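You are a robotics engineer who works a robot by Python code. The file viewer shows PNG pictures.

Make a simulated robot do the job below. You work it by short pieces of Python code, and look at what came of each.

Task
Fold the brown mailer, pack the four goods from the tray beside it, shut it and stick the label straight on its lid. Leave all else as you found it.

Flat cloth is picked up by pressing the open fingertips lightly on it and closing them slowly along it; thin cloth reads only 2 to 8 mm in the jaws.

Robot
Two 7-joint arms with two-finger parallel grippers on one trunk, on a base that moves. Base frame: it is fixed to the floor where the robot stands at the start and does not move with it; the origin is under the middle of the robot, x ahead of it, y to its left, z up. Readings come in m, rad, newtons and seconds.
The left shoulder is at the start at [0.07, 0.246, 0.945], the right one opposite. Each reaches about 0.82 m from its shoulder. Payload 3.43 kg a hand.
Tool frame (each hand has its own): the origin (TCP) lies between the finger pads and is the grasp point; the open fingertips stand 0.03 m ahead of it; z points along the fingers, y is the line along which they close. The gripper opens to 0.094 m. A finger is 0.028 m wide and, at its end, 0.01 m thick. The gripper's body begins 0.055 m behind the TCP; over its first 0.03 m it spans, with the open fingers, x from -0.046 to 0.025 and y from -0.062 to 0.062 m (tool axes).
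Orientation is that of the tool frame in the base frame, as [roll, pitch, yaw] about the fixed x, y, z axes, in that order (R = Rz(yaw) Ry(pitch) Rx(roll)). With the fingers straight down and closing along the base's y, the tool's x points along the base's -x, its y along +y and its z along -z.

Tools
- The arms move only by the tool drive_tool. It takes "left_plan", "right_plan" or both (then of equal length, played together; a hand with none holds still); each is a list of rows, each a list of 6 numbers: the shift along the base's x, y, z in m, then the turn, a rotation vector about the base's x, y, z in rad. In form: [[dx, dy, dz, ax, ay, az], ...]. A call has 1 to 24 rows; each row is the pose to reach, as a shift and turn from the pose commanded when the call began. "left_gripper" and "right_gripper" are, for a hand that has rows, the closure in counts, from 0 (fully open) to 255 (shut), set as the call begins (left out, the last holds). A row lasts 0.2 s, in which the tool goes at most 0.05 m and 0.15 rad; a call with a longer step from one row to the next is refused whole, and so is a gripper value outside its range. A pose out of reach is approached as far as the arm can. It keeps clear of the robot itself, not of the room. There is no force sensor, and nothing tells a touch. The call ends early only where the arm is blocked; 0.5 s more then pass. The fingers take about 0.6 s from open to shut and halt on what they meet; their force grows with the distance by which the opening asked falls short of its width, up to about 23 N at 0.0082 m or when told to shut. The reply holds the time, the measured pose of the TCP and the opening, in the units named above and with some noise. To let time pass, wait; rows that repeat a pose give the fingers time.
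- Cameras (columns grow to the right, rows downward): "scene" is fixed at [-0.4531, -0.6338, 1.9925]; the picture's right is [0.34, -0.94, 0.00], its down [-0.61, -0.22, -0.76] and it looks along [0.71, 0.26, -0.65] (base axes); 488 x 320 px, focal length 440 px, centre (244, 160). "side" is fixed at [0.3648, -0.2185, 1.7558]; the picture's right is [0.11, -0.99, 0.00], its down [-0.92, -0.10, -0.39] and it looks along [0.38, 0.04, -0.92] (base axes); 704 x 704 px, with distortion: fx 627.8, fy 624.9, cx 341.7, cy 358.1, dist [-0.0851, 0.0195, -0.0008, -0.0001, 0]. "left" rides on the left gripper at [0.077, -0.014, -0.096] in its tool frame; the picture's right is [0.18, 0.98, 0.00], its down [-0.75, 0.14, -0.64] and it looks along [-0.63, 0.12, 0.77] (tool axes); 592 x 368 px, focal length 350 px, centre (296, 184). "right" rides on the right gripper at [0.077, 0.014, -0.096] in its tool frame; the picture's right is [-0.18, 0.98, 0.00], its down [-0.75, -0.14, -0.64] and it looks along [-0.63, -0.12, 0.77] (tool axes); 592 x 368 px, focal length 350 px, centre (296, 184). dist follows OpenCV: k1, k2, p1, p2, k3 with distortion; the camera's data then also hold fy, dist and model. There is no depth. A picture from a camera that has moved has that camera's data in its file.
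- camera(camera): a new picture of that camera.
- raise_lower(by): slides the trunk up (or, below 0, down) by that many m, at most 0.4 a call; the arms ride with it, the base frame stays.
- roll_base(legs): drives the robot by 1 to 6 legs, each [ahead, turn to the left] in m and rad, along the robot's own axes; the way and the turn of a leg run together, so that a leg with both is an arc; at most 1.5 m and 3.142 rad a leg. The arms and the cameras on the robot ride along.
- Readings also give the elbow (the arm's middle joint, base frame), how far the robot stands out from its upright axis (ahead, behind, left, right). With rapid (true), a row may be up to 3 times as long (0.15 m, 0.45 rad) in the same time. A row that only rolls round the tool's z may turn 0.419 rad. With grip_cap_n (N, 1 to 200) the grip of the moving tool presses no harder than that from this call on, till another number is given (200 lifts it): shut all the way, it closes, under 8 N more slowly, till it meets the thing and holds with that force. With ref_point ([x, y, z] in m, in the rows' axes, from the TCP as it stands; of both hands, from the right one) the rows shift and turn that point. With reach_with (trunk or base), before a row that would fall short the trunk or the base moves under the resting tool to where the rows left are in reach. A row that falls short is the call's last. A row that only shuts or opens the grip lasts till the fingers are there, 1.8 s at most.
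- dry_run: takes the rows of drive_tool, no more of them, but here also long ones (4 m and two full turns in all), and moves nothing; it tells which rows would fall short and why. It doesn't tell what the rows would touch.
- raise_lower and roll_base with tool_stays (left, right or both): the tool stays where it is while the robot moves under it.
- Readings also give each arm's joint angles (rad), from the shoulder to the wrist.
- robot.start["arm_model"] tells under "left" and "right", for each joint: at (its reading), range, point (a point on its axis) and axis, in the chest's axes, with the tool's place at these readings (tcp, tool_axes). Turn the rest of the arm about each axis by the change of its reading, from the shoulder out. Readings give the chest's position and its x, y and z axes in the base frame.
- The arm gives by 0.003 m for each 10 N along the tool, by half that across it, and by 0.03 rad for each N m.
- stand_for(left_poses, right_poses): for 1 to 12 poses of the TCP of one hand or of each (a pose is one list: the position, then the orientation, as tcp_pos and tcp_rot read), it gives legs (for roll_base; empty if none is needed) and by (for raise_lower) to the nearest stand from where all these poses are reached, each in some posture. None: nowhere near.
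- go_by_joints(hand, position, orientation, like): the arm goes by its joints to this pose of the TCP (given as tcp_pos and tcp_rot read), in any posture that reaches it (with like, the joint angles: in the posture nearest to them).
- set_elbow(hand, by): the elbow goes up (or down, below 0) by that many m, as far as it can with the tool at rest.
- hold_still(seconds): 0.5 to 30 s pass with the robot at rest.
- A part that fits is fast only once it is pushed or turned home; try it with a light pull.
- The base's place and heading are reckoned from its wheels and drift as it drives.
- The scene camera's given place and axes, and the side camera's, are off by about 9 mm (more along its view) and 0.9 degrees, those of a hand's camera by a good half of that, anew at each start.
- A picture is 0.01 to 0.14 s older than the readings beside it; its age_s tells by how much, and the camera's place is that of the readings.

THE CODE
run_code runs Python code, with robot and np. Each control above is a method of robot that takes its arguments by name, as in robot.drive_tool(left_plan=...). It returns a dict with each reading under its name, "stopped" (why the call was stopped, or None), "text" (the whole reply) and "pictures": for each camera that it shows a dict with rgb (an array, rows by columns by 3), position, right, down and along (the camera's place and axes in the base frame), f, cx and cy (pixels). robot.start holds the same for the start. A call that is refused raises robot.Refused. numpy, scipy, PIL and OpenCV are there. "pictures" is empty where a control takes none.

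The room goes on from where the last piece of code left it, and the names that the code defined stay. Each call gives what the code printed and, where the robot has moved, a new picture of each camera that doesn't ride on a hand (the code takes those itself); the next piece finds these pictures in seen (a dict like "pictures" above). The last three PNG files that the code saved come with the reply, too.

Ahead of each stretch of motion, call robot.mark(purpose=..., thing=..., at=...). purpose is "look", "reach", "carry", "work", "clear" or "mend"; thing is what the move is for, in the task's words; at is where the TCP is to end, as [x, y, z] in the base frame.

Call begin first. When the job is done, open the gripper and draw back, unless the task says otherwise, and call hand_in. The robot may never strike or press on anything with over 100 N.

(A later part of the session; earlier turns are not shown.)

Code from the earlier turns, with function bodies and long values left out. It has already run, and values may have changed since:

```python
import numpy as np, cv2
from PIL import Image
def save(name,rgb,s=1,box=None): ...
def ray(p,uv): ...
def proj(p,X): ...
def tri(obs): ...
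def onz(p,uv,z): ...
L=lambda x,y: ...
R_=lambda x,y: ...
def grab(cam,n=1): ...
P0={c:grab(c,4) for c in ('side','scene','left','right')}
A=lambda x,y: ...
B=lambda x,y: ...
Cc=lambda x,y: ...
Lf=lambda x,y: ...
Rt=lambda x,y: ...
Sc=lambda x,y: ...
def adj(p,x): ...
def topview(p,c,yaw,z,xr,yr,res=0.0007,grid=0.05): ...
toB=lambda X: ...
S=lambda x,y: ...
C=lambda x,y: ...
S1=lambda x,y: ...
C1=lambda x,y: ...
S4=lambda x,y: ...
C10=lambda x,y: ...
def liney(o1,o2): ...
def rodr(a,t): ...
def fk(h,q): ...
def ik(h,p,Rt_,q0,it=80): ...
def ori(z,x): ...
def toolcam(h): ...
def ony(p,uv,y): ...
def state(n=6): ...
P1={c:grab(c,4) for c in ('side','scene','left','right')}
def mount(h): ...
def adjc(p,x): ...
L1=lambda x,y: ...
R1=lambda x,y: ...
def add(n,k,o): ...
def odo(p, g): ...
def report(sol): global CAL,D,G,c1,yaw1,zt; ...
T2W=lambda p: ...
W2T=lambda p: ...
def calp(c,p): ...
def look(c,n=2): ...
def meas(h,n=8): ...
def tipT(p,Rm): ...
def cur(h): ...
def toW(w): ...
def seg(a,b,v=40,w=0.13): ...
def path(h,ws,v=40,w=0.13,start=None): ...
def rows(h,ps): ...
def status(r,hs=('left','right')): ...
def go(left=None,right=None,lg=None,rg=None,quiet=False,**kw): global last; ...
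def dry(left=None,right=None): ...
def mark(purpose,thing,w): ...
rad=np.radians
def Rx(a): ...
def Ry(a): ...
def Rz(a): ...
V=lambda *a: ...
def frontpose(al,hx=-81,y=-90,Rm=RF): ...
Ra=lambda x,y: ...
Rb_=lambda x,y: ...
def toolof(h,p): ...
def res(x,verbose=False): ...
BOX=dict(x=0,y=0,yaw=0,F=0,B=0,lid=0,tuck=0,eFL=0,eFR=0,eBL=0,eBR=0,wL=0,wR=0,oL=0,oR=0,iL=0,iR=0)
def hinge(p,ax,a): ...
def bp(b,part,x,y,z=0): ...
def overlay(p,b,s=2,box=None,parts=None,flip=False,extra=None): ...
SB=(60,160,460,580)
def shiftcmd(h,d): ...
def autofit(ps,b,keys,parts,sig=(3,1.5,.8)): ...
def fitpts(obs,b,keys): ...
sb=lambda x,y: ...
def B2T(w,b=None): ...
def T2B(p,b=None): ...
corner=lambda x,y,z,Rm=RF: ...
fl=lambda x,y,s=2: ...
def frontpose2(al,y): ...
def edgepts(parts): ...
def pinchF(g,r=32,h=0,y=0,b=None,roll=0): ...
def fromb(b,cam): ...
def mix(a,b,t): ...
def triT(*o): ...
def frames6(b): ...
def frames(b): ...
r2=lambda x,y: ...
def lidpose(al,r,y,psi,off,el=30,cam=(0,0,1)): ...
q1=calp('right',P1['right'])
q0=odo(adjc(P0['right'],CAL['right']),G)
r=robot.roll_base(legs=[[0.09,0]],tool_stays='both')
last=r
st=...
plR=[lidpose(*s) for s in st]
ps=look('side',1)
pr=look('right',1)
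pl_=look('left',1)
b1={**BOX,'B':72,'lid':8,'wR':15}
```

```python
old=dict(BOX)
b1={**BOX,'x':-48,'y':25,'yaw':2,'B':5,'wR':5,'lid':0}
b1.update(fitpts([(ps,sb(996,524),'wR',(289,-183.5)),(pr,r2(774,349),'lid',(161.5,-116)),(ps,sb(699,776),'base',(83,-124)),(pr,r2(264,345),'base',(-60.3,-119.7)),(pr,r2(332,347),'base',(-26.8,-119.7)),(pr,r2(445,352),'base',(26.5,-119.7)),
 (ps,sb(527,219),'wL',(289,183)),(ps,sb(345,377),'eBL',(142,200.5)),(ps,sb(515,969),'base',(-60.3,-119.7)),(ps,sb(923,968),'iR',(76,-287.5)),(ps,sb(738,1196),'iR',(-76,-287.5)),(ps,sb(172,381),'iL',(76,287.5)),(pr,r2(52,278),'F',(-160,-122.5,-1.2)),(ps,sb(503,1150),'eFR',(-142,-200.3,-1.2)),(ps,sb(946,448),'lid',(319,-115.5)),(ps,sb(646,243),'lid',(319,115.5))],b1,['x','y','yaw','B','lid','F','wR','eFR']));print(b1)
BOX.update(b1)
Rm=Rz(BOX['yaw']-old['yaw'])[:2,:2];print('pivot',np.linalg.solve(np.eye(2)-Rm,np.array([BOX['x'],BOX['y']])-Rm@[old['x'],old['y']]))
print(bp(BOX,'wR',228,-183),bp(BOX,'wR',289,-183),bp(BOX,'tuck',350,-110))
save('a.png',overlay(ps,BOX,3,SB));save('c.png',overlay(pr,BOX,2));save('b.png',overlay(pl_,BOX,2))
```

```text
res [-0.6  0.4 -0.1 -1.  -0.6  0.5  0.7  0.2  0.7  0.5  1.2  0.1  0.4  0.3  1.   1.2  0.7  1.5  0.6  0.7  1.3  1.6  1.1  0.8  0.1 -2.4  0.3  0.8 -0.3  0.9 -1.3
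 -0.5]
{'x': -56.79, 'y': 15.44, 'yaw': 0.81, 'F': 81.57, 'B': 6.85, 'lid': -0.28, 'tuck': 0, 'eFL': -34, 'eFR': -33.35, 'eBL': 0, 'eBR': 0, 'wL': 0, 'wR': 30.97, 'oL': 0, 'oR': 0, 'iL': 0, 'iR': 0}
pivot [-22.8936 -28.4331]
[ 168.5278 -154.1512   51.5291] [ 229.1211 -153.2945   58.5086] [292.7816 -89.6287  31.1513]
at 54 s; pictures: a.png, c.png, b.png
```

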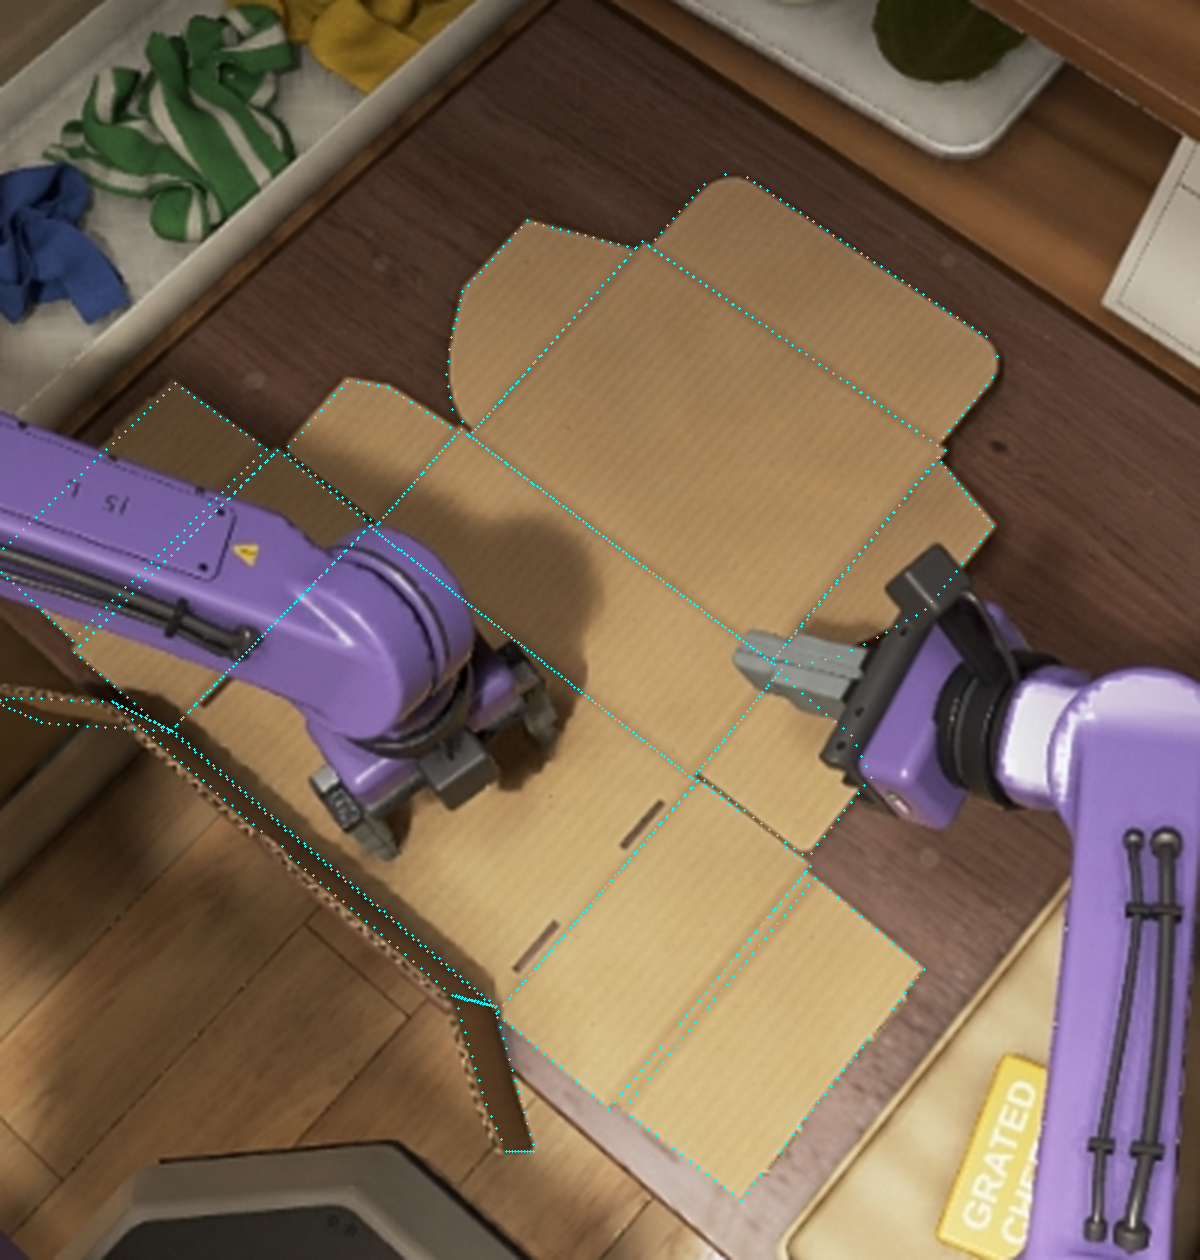

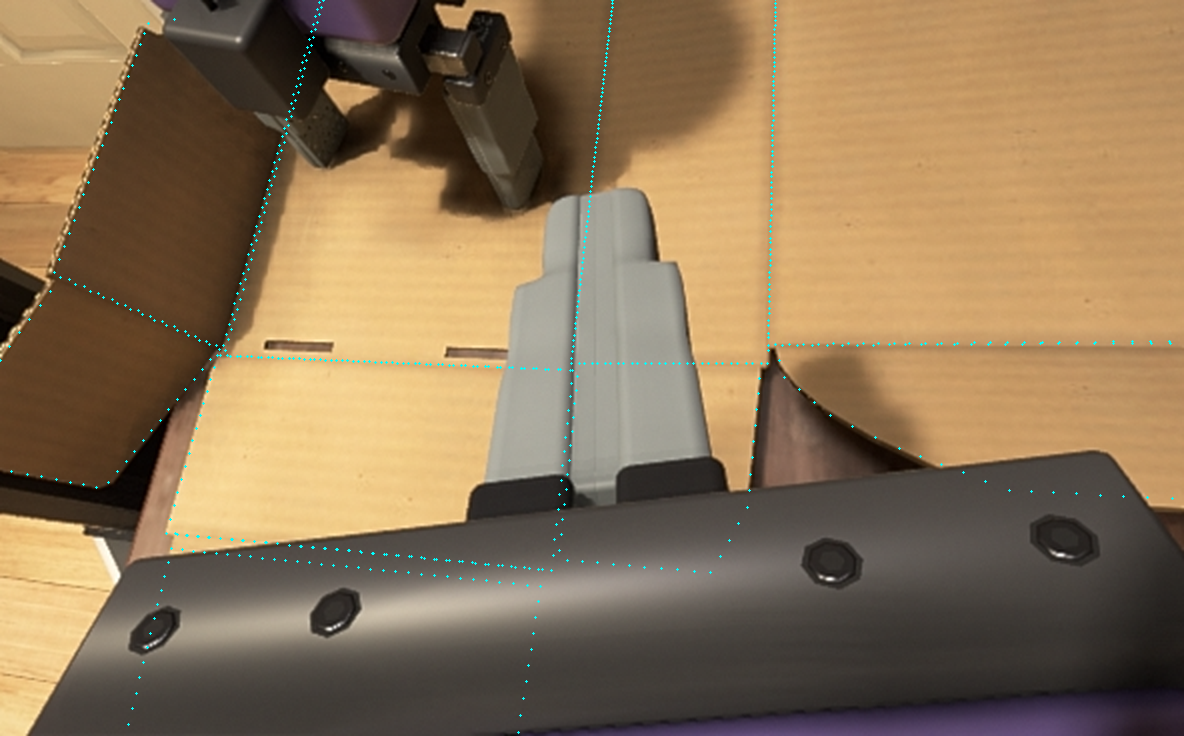

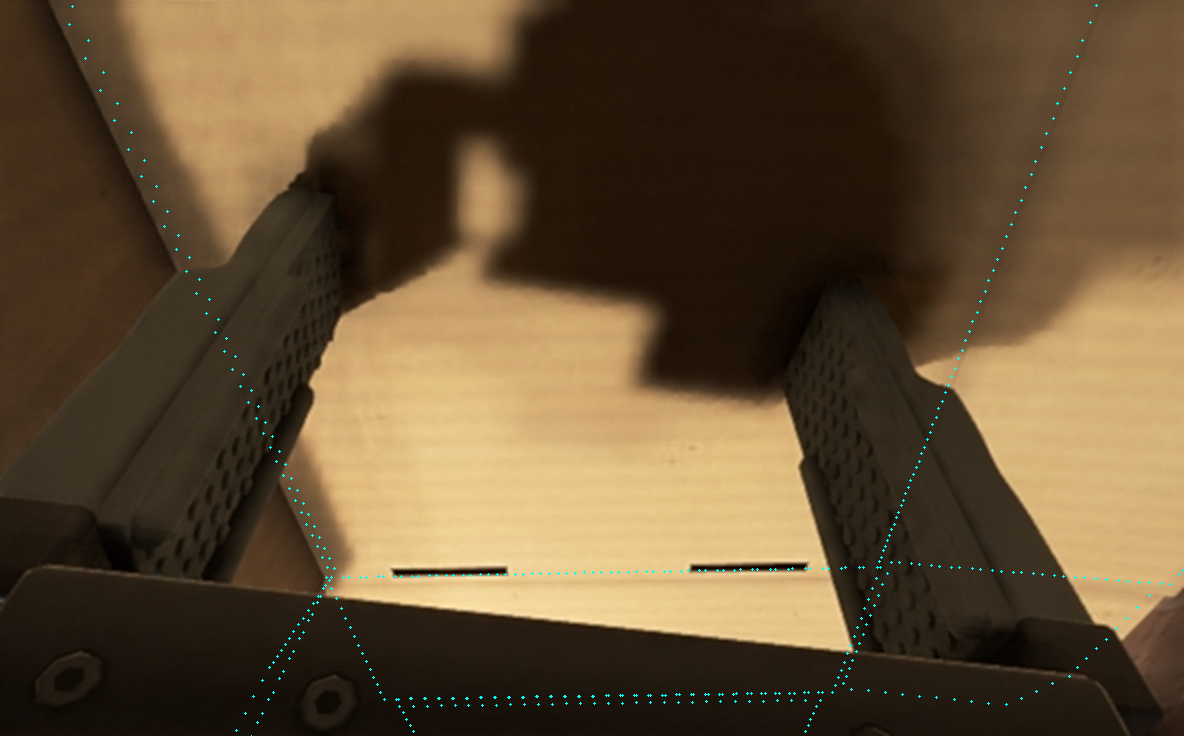

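```python
Rw=fromb((np.sin(rad(-12))*np.cos(rad(24)),-np.cos(rad(-12))*np.cos(rad(24)),np.sin(rad(24))),(0,0,1))
mark('mend','lid of the mailer',B2T((V(250,-140,13),Rw)))
plR=path('right',[B2T((V(190,-195,110),fromb((0,-.88,.47),(0,0,1)))),B2T((V(240,-212,50),Rw)),B2T((V(248,-190,20),Rw)),B2T((V(250,-165,13.5),Rw,15)),B2T((V(250,-140,13.5),Rw,13))],v=38)
up=[lidpose(*s) for s in[(12,168,-139,-12,6,24),(20,165,-138,-10,6,25),(29,160,-137,-7,7,26),(38,155,-136,-3,8,27)]]
dry(right=plR+up)
go(right=plR,quiet=True)
pr0=look('right',1)
mark('work','back wall of the mailer',up[-1])
go(right=up)
ps=look('side',1);pr=look('right',1)
b1={**BOX,'B':33,'lid':5}
save('a.png',overlay(ps,b1,3,SB));save('c.png',overlay(pr,b1,2,parts=['B','lid','wR','eBR','oR']));save('b.png',overlay(pr0,BOX,2))
```

```text
every row is in reach
left tip [-60.8 -10.3   0.9] off [-1.6 -0.7  8.4] rot off [ 0.1  0.  -0.1] w 0.0937 q [2.344, 0.311, 0.845, 1.852, -0.541, -1.25, -0.358] elbow [-223.  248.  369.]
right tip [ 154.1 -117.9   85.8] off [ 0.9 -0.3 -2.1] rot off [ 0.  -0.1 -0.3] w 0.0 q [1.834, 0.436, 1.011, 0.937, 0.396, -1.295, 1.939] elbow [-171. -415.  240.]
t 58.0
at 58 s; pictures: scene, side, a.png, c.png, b.png
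```

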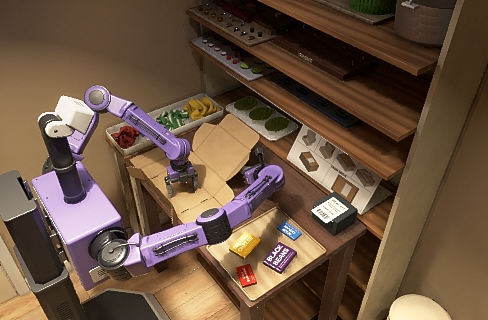

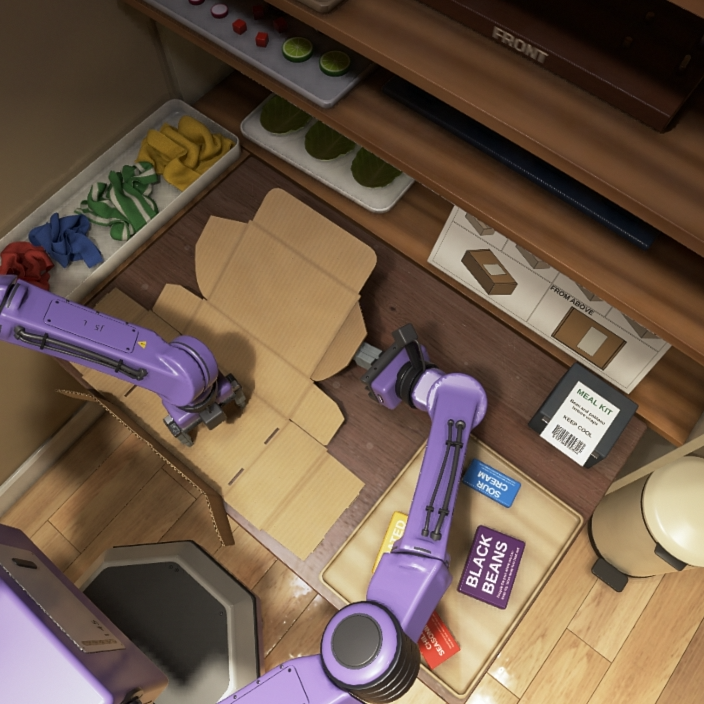

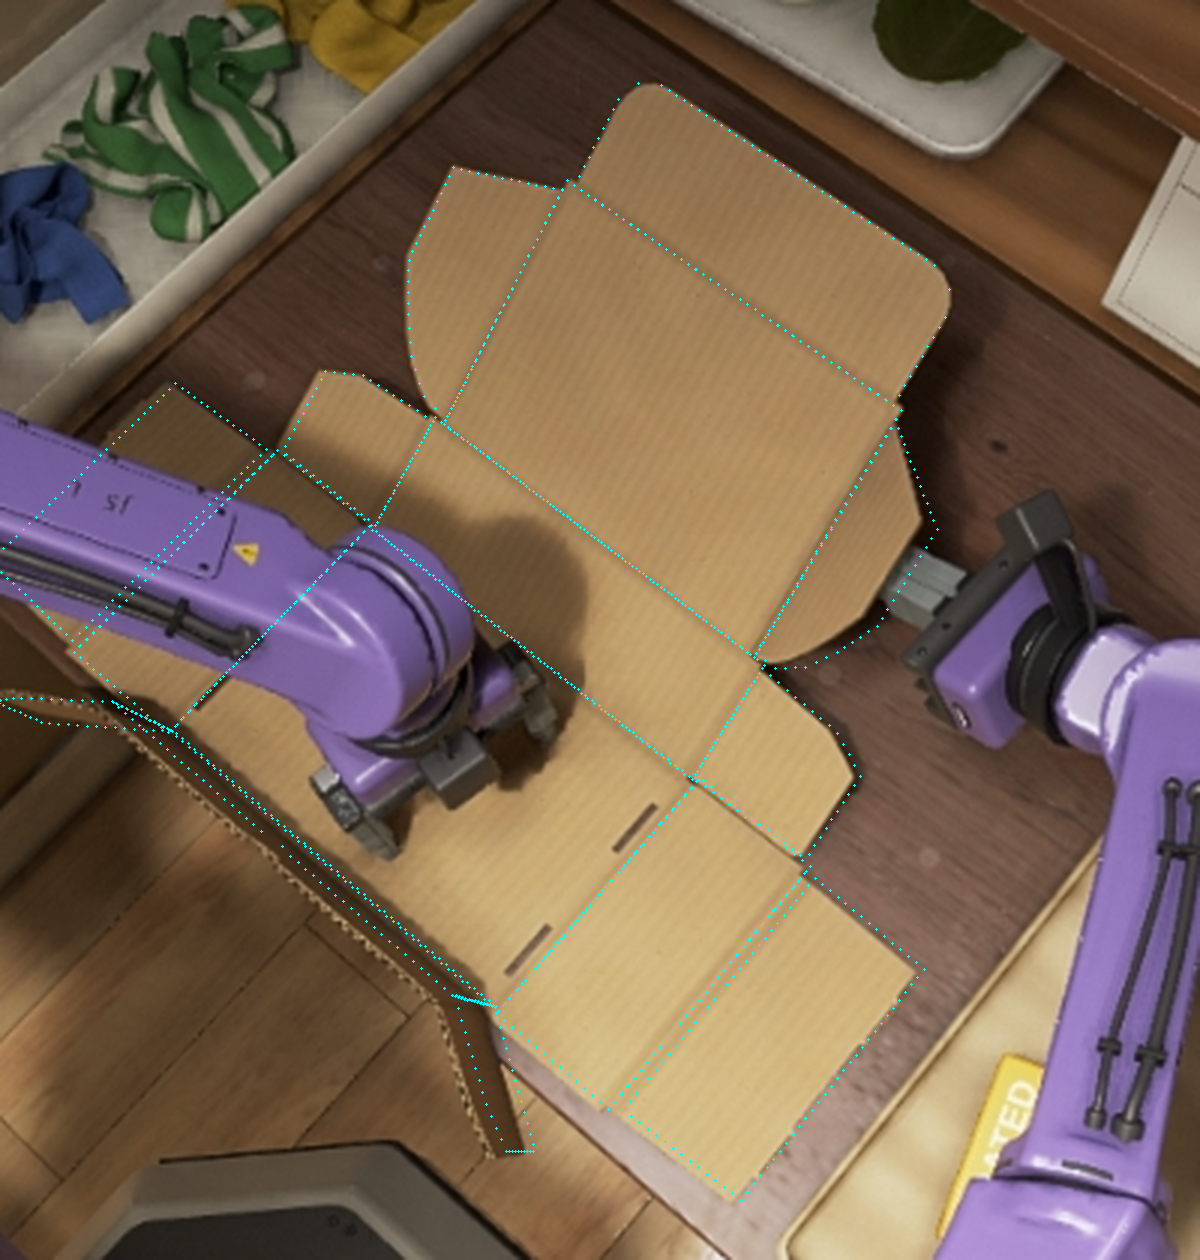

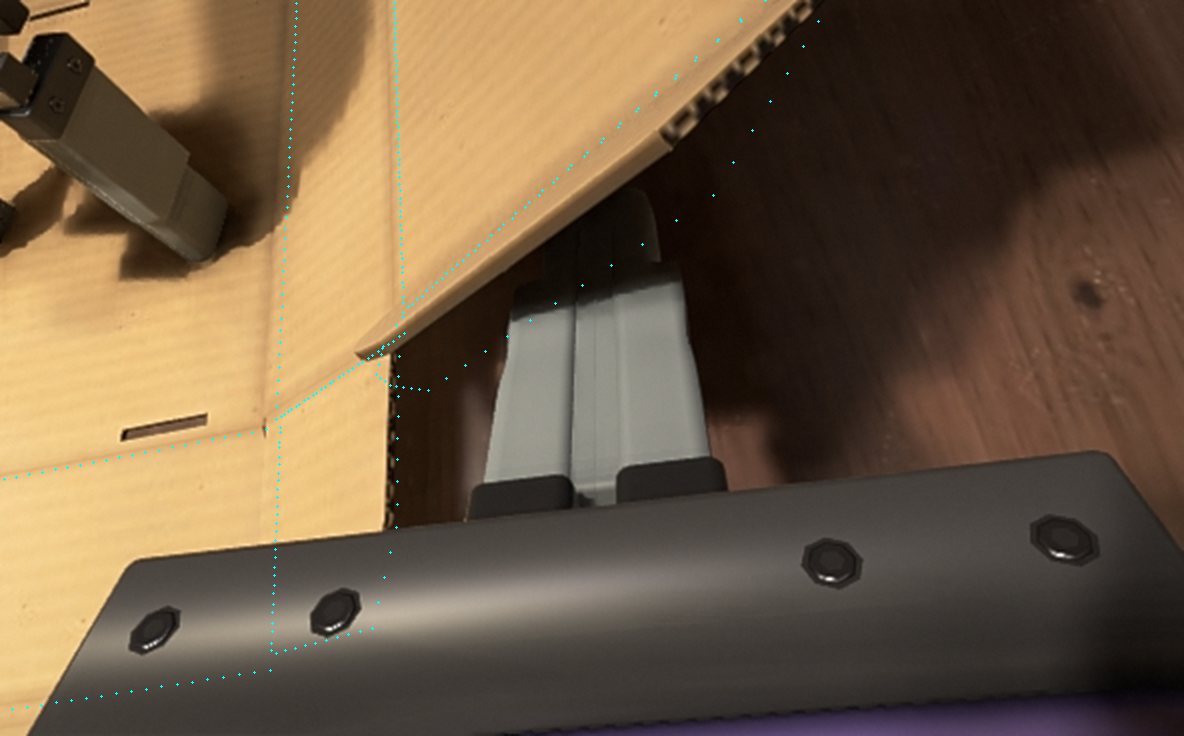

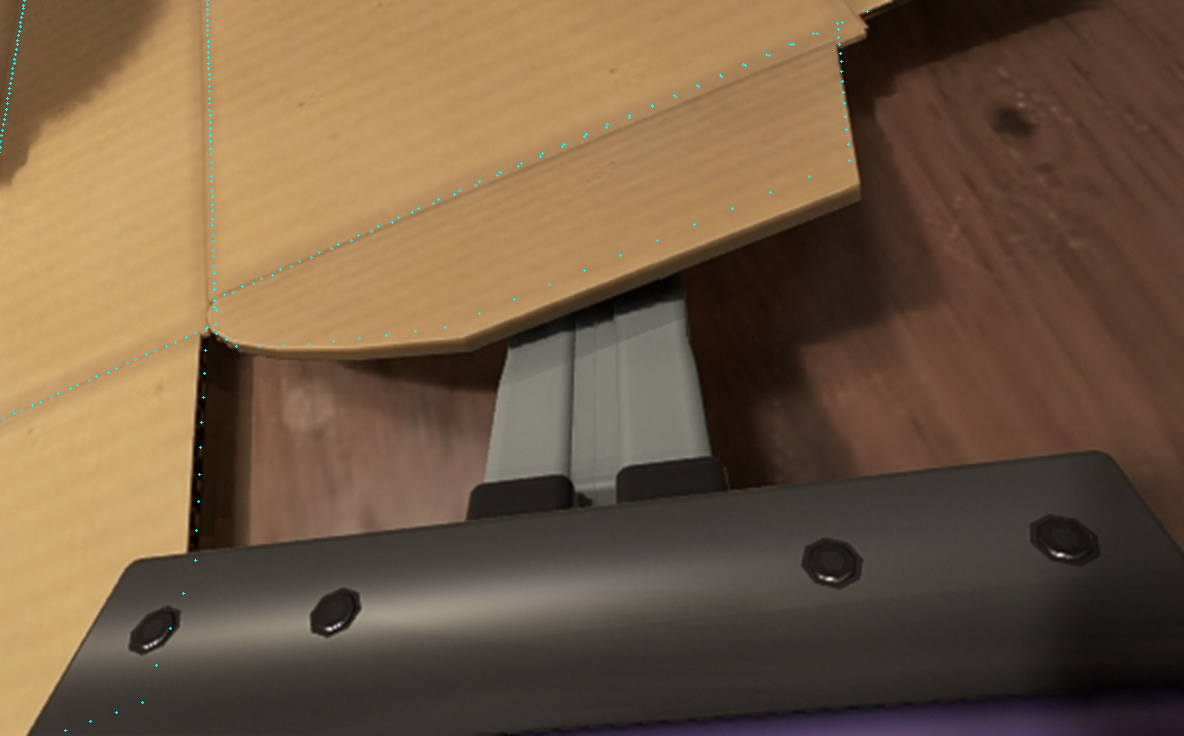

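```python
BOX.update(x=-60,y=17,yaw=0.7,B=33,lid=5,wR=45)
up=[lidpose(*s) for s in[(45,152,-131,3,11,25),(52,148,-124,9,14,23),(60,143,-115,15,16,22),(68,138,-105,21,15,23),(76,133,-95,25,14,25),(83,130,-88,28,13,27),(88,128,-84,28,13,29)]]
mark('work','back wall of the mailer',up[-1])
dry(right=up)
go(right=up)
ps=look('side',1);pr=look('right',1);pc=look('scene',1)
b1={**BOX,'B':82,'lid':10,'wR':35}
b1.update(autofit([ps,pc],b1,['B','lid'],['B','lid','tuck','wL','eBR','eBL']));print(b1)
save('a.png',overlay(ps,b1,2.5,(40,100,480,580)));save('c.png',overlay(pr,b1,2,parts=['B','lid','wR','eBR','oR']));save('b.png',overlay(pc,b1,5,(100,80,300,260)))
```

```text
every row is in reach
left tip [-60.2  -8.7   0.1] off [-1.   0.9  7.6] rot off [0.2 0.2 0.1] w 0.0932 q [2.344, 0.311, 0.843, 1.852, -0.539, -1.251, -0.356] elbow [-222.  245.  367.]
right tip [ 40.9 -68.1 127.6] off [ 1.4 -2.3  1.3] rot off [0.3 0.3 0.2] w 0.0 q [1.888, 0.337, 1.1, 0.977, 0.515, -1.785, 2.044] elbow [-166. -386.  259.]
t 60.1
{'x': -60, 'y': 17, 'yaw': 0.7, 'F': 81.57, 'B': 103.61, 'lid': 3.8, 'tuck': 0, 'eFL': -34, 'eFR': -33.35, 'eBL': 0, 'eBR': 0, 'wL': 0, 'wR': 35, 'oL': 0, 'oR': 0, 'iL': 0, 'iR': 0}
at 60 s; pictures: scene, side, a.png, c.png, b.png
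```

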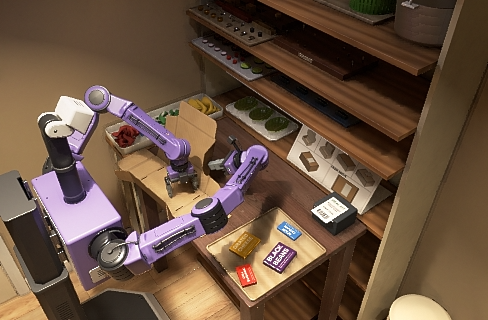

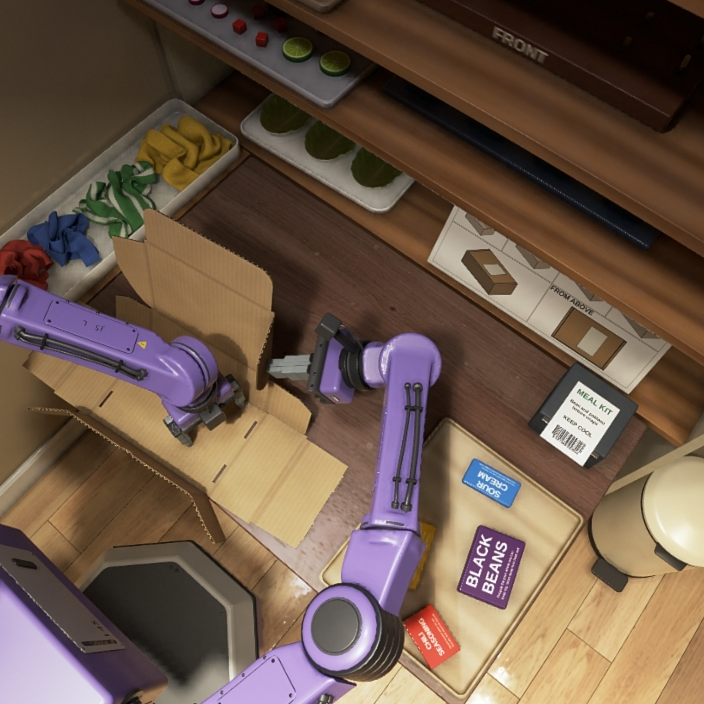

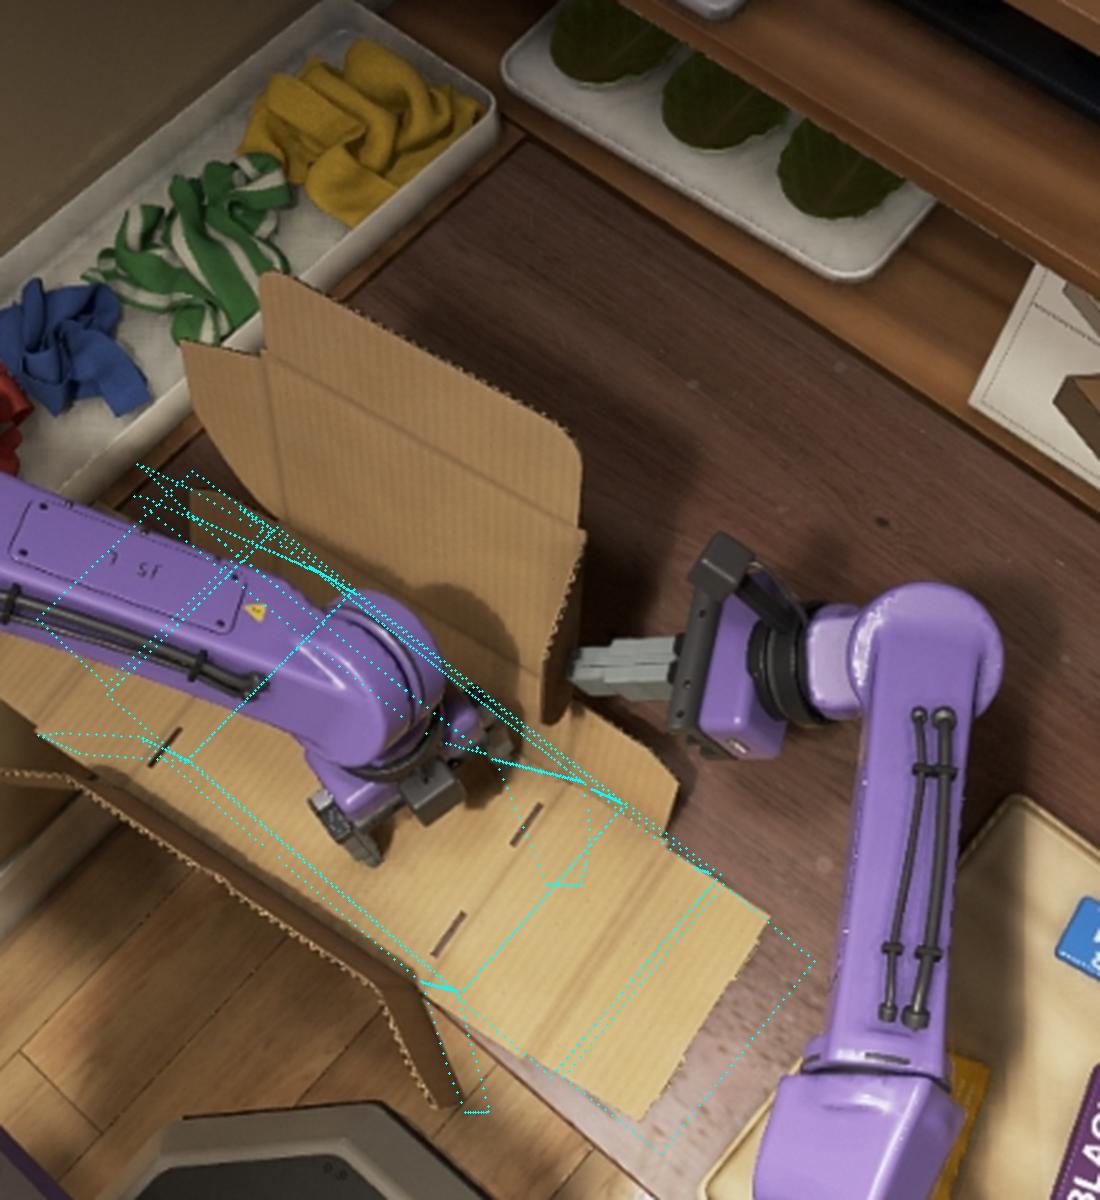

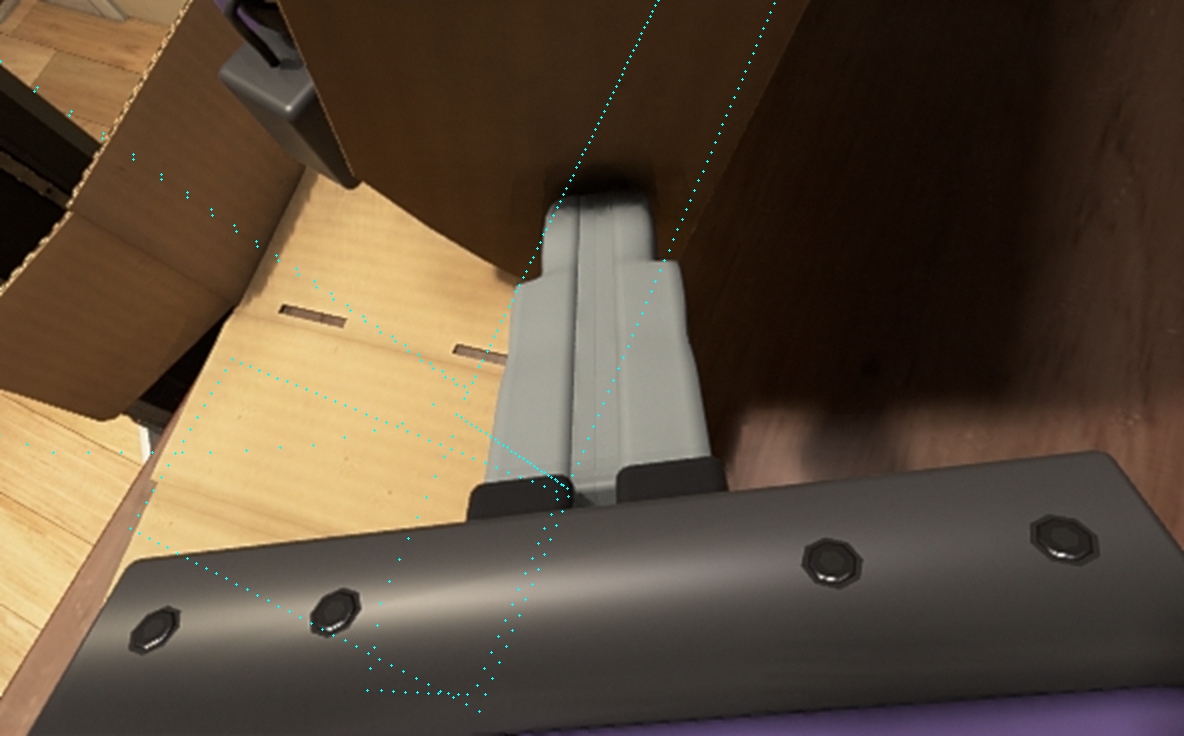

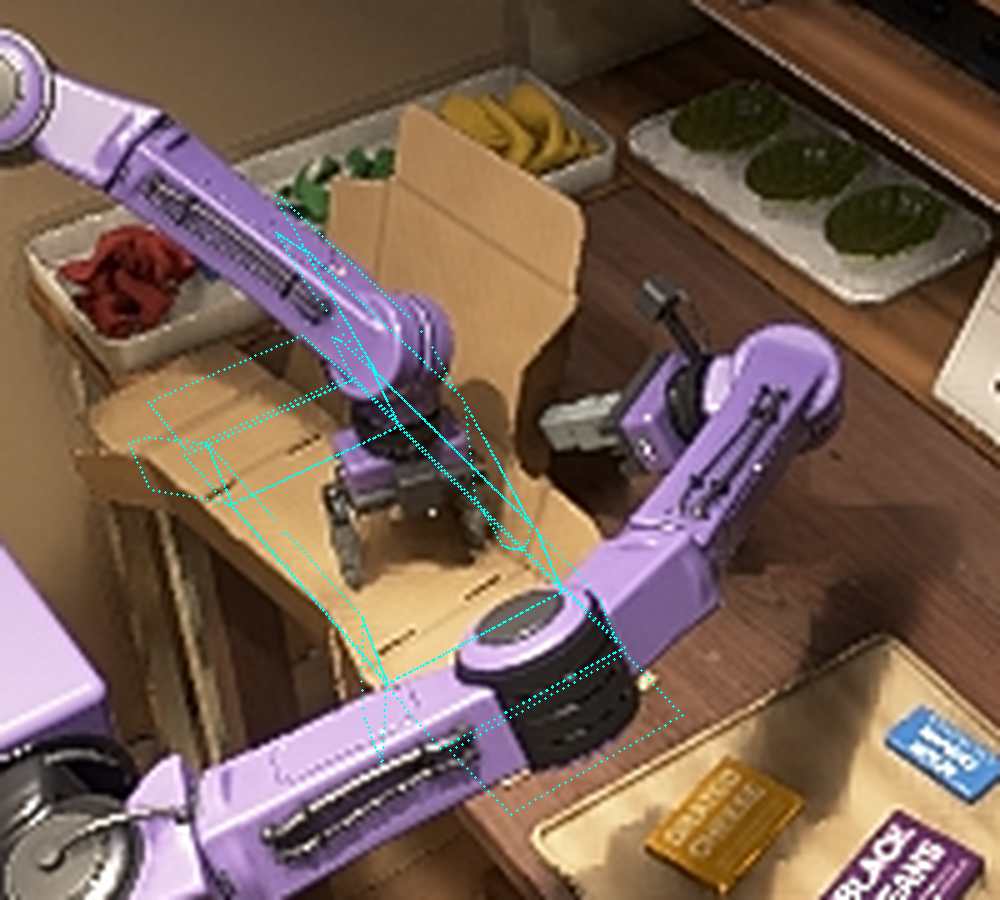

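```python
old=dict(BOX)
s25=lambda x,y:(x/2.5+40,y/2.5+100);c5=lambda x,y:(x/5+100,y/5+80)
b1={**BOX,'x':-60,'y':50,'yaw':4,'B':60,'wR':85,'lid':10}
b1.update(fitpts([(pr,r2(281,309),'base',(-60.3,-119.7)),(pr,r2(346,324),'base',(-26.8,-119.7)),(pr,r2(454,349),'base',(26.5,-119.7)),(ps,s25(434,955),'base',(-60.3,-119.7)),(ps,s25(541,804),'base',(59.7,-119.7)),(ps,s25(150,765),'base',(-60.3,119.7)),
 (ps,s25(181,340),'wL',(289,183)),(pc,c5(331,180),'wL',(289,183)),(ps,s25(191,490),'eBL',(142,200.5)),(ps,s25(678,783),'eBR',(142,-200.5)),(ps,s25(768,917),'iR',(76,-287.5)),(ps,s25(641,1119),'iR',(-76,-287.5)),(pr,r2(70,209),'F',(-160,-122.5,-1.2)),(ps,s25(586,532),'lid',(319,-115.5)),(ps,s25(262,350),'lid',(319,115.5)),(pr,r2(355,178),'wR',(228,-183.5,-2.4))],b1,['x','y','yaw','B','lid','F','wR']));print(b1)
BOX.update(b1)
Rm=Rz(BOX['yaw']-old['yaw'])[:2,:2];print('pivot',np.linalg.solve(np.eye(2)-Rm,np.array([BOX['x'],BOX['y']])-Rm@[old['x'],old['y']]))
print('left flap tips',bp(BOX,'iL',76,288),bp(BOX,'iL',-76,288),'right tip',T2B(cur('right')[0]),'left',T2B(cur('left')[0]))
def diff(a,b,box,s):
    d=np.stack([a.mean(2),b.mean(2),b.mean(2)],2).astype(np.uint8);return np.array(Image.fromarray(d).crop(box).resize(((box[2]-box[0])*s,(box[3]-box[1])*s),Image.LANCZOS))
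save('a.png',overlay(ps,BOX,2.5,(0,100,440,580)));save('b.png',diff(P0['side']['rgb'],ps['rgb'],(0,80,260,380),4));save('c.png',np.hstack([overlay(calp('scene',P0['scene']),None,7,(95,110,185,200)),overlay(pc,None,7,(95,110,185,200))]))
```

```text
res [ 0.7  0.   0.4 -0.2  1.4 -0.2  0.3  0.8  0.3  0.4  0.1  1.4  0.5  0.1  0.2 -0.7 -1.3  0.5 -0.3  1.4  1.2 -0.2 -0.1  1.1  0.1 -1.   0.3  1.5  0.2  0.7  0.5
  0. ]
{'x': -87.8, 'y': 46.05, 'yaw': 7.37, 'F': 77.43, 'B': 66.3, 'lid': 6.56, 'tuck': 0, 'eFL': -34, 'eFR': -33.35, 'eBL': 0, 'eBR': 0, 'wL': 0, 'wR': 71.81, 'oL': 0, 'oR': 0, 'iL': 0, 'iR': 0}
pivot [-323.1597 -207.0092]
left flap tips [-49.3715 341.4197   0.    ] [-200.1157  321.9217    0.    ] right tip [ 111.88   -127.2436  126.2683] left [ 21.2259 -58.8377  -7.5   ]
at 60 s; pictures: a.png, b.png, c.png
```

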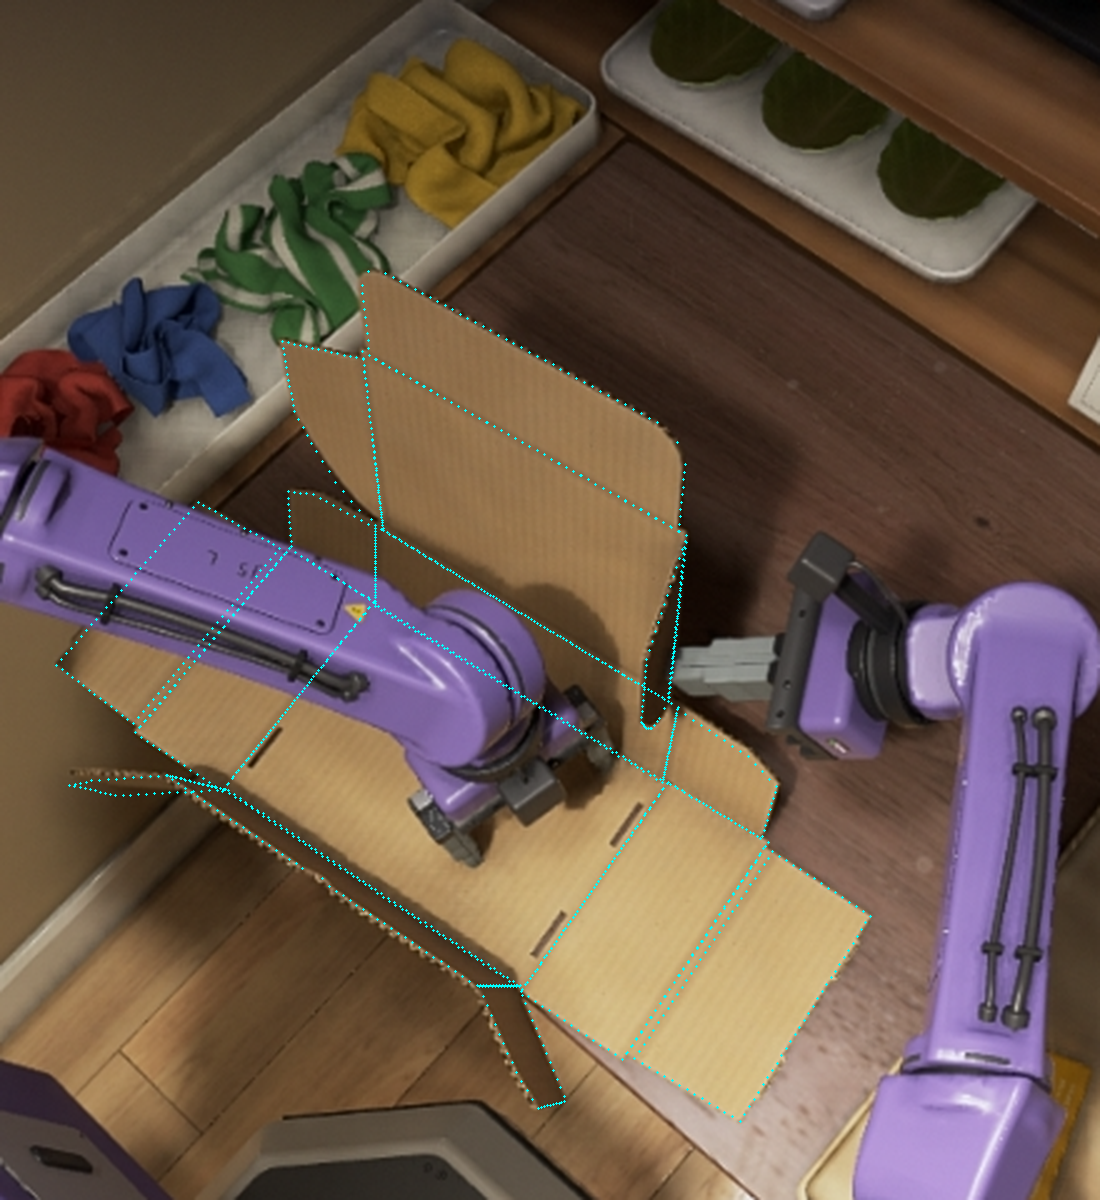

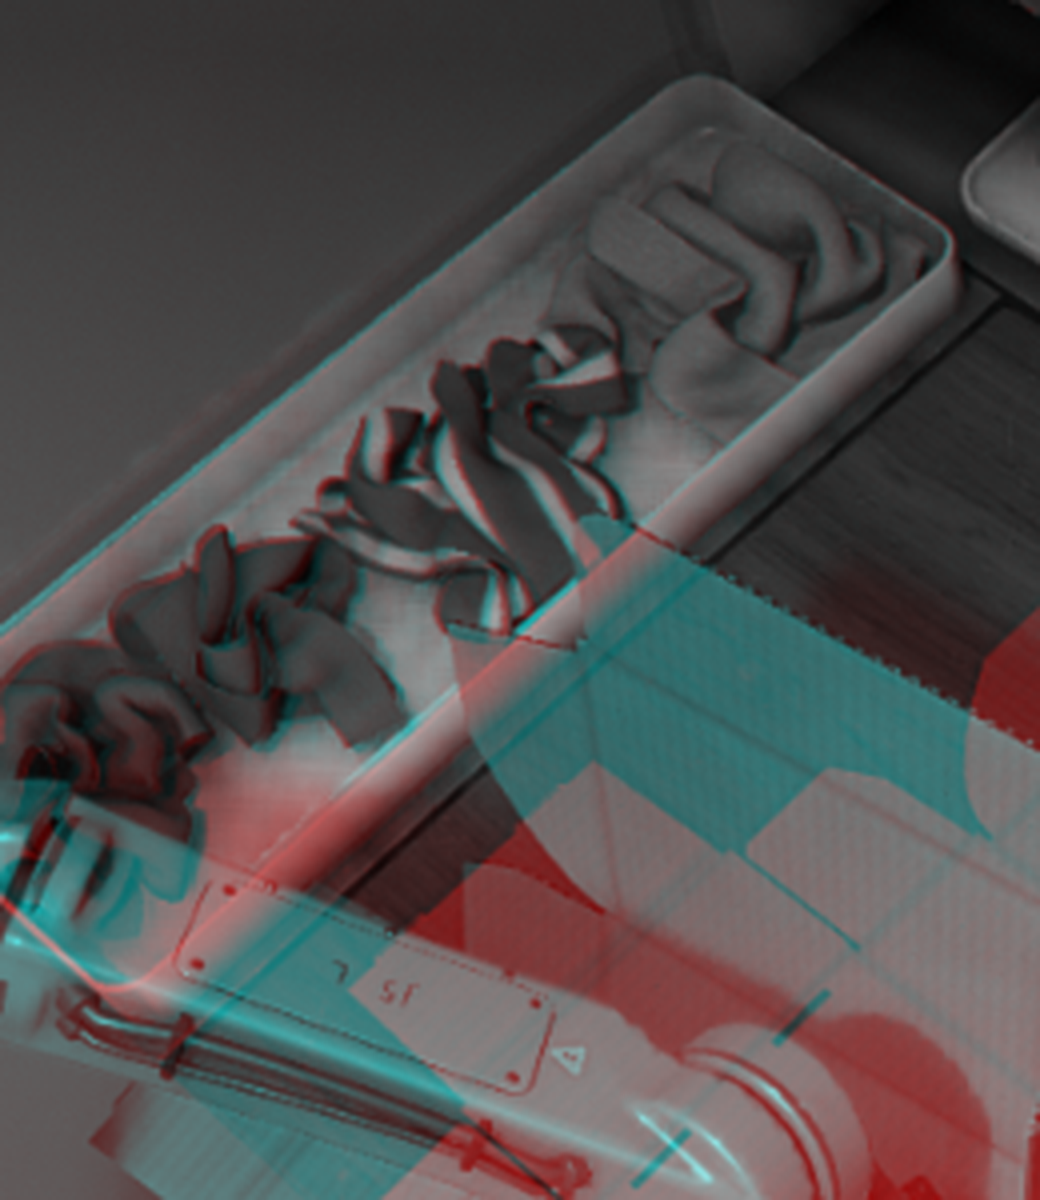

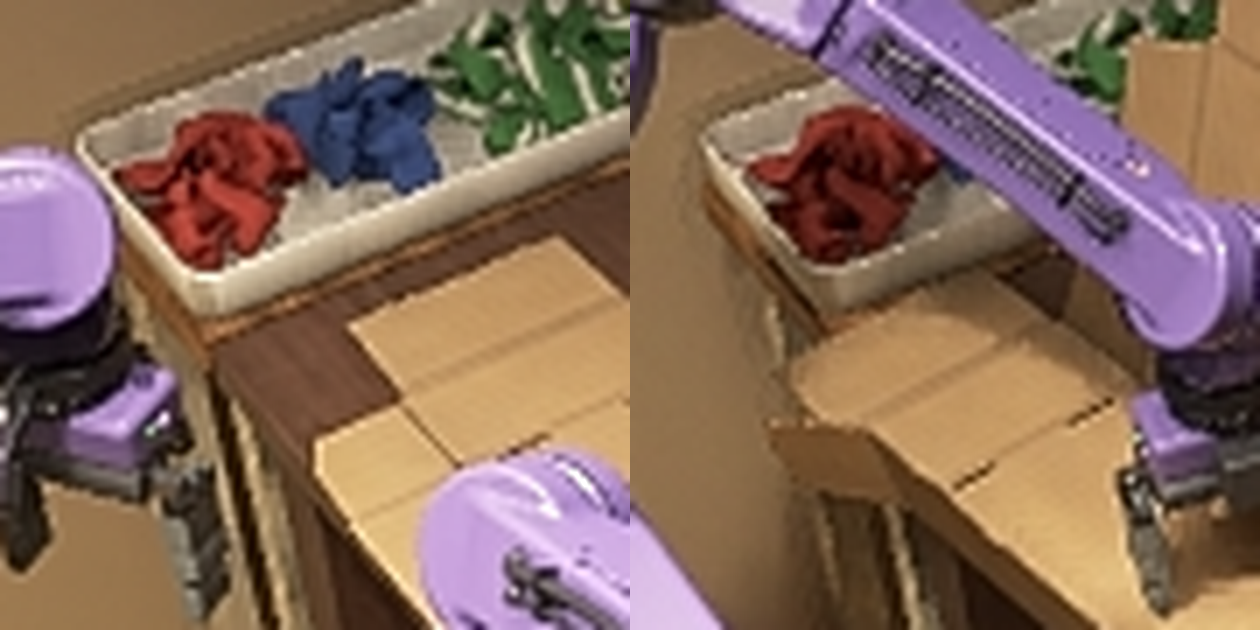

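```python
Rm=Rz(-BOX['yaw'])@cur('right')[1]
R2=fromb((0.2,-0.87,0.45),(0,0,1))
mark('clear','lid of the mailer',B2T((V(140,-235,105),R2)))
go(right=path('right',[B2T((V(122,-140,122),Rm,14)),B2T((V(138,-175,113),Rm,25)),B2T((V(140,-235,105),R2))],v=35),rg=None)
ps=look('side',1);pr=look('right',1);pc=look('scene',1)
best=[]
for B0 in(15,25,35,45):
    b1={**BOX,'B':B0,'lid':0,'wR':45};print(autofit([ps,pr],b1,['B','lid','wR'],['lid','tuck','wL','wR','eBR']))
save('a.png',overlay(ps,b1,2.5,(0,100,440,580),parts=['base','oR','iR','F']));save('c.png',overlay(pr,b1,2,parts=['base','oR','iR','F']))
```

```text
left tip [-59.1  -8.8   0. ] off [0.1 0.8 7.5] rot off [-0.   0.1 -0.1] w 0.0941 q [2.346, 0.312, 0.846, 1.848, -0.536, -1.257, -0.36] elbow [-220.  244.  365.]
right tip [  81.  -170.6  108. ] off [-0.1 -1.5  3. ] rot off [-0.  -0.1 -0.1] w 0.0 q [1.831, 0.503, 1.08, 0.895, 0.541, -1.887, 2.039] elbow [-179. -433.  237.]
t 61.9
{'B': 11.57, 'lid': 1.33, 'wR': 31.8}
{'B': 21.09, 'lid': 24.38, 'wR': 36.17}
{'B': 21.14, 'lid': 24.38, 'wR': 36.1}
{'B': 21.1, 'lid': 24.38, 'wR': 36.16}
at 62 s; pictures: scene, side, a.png, c.png
```

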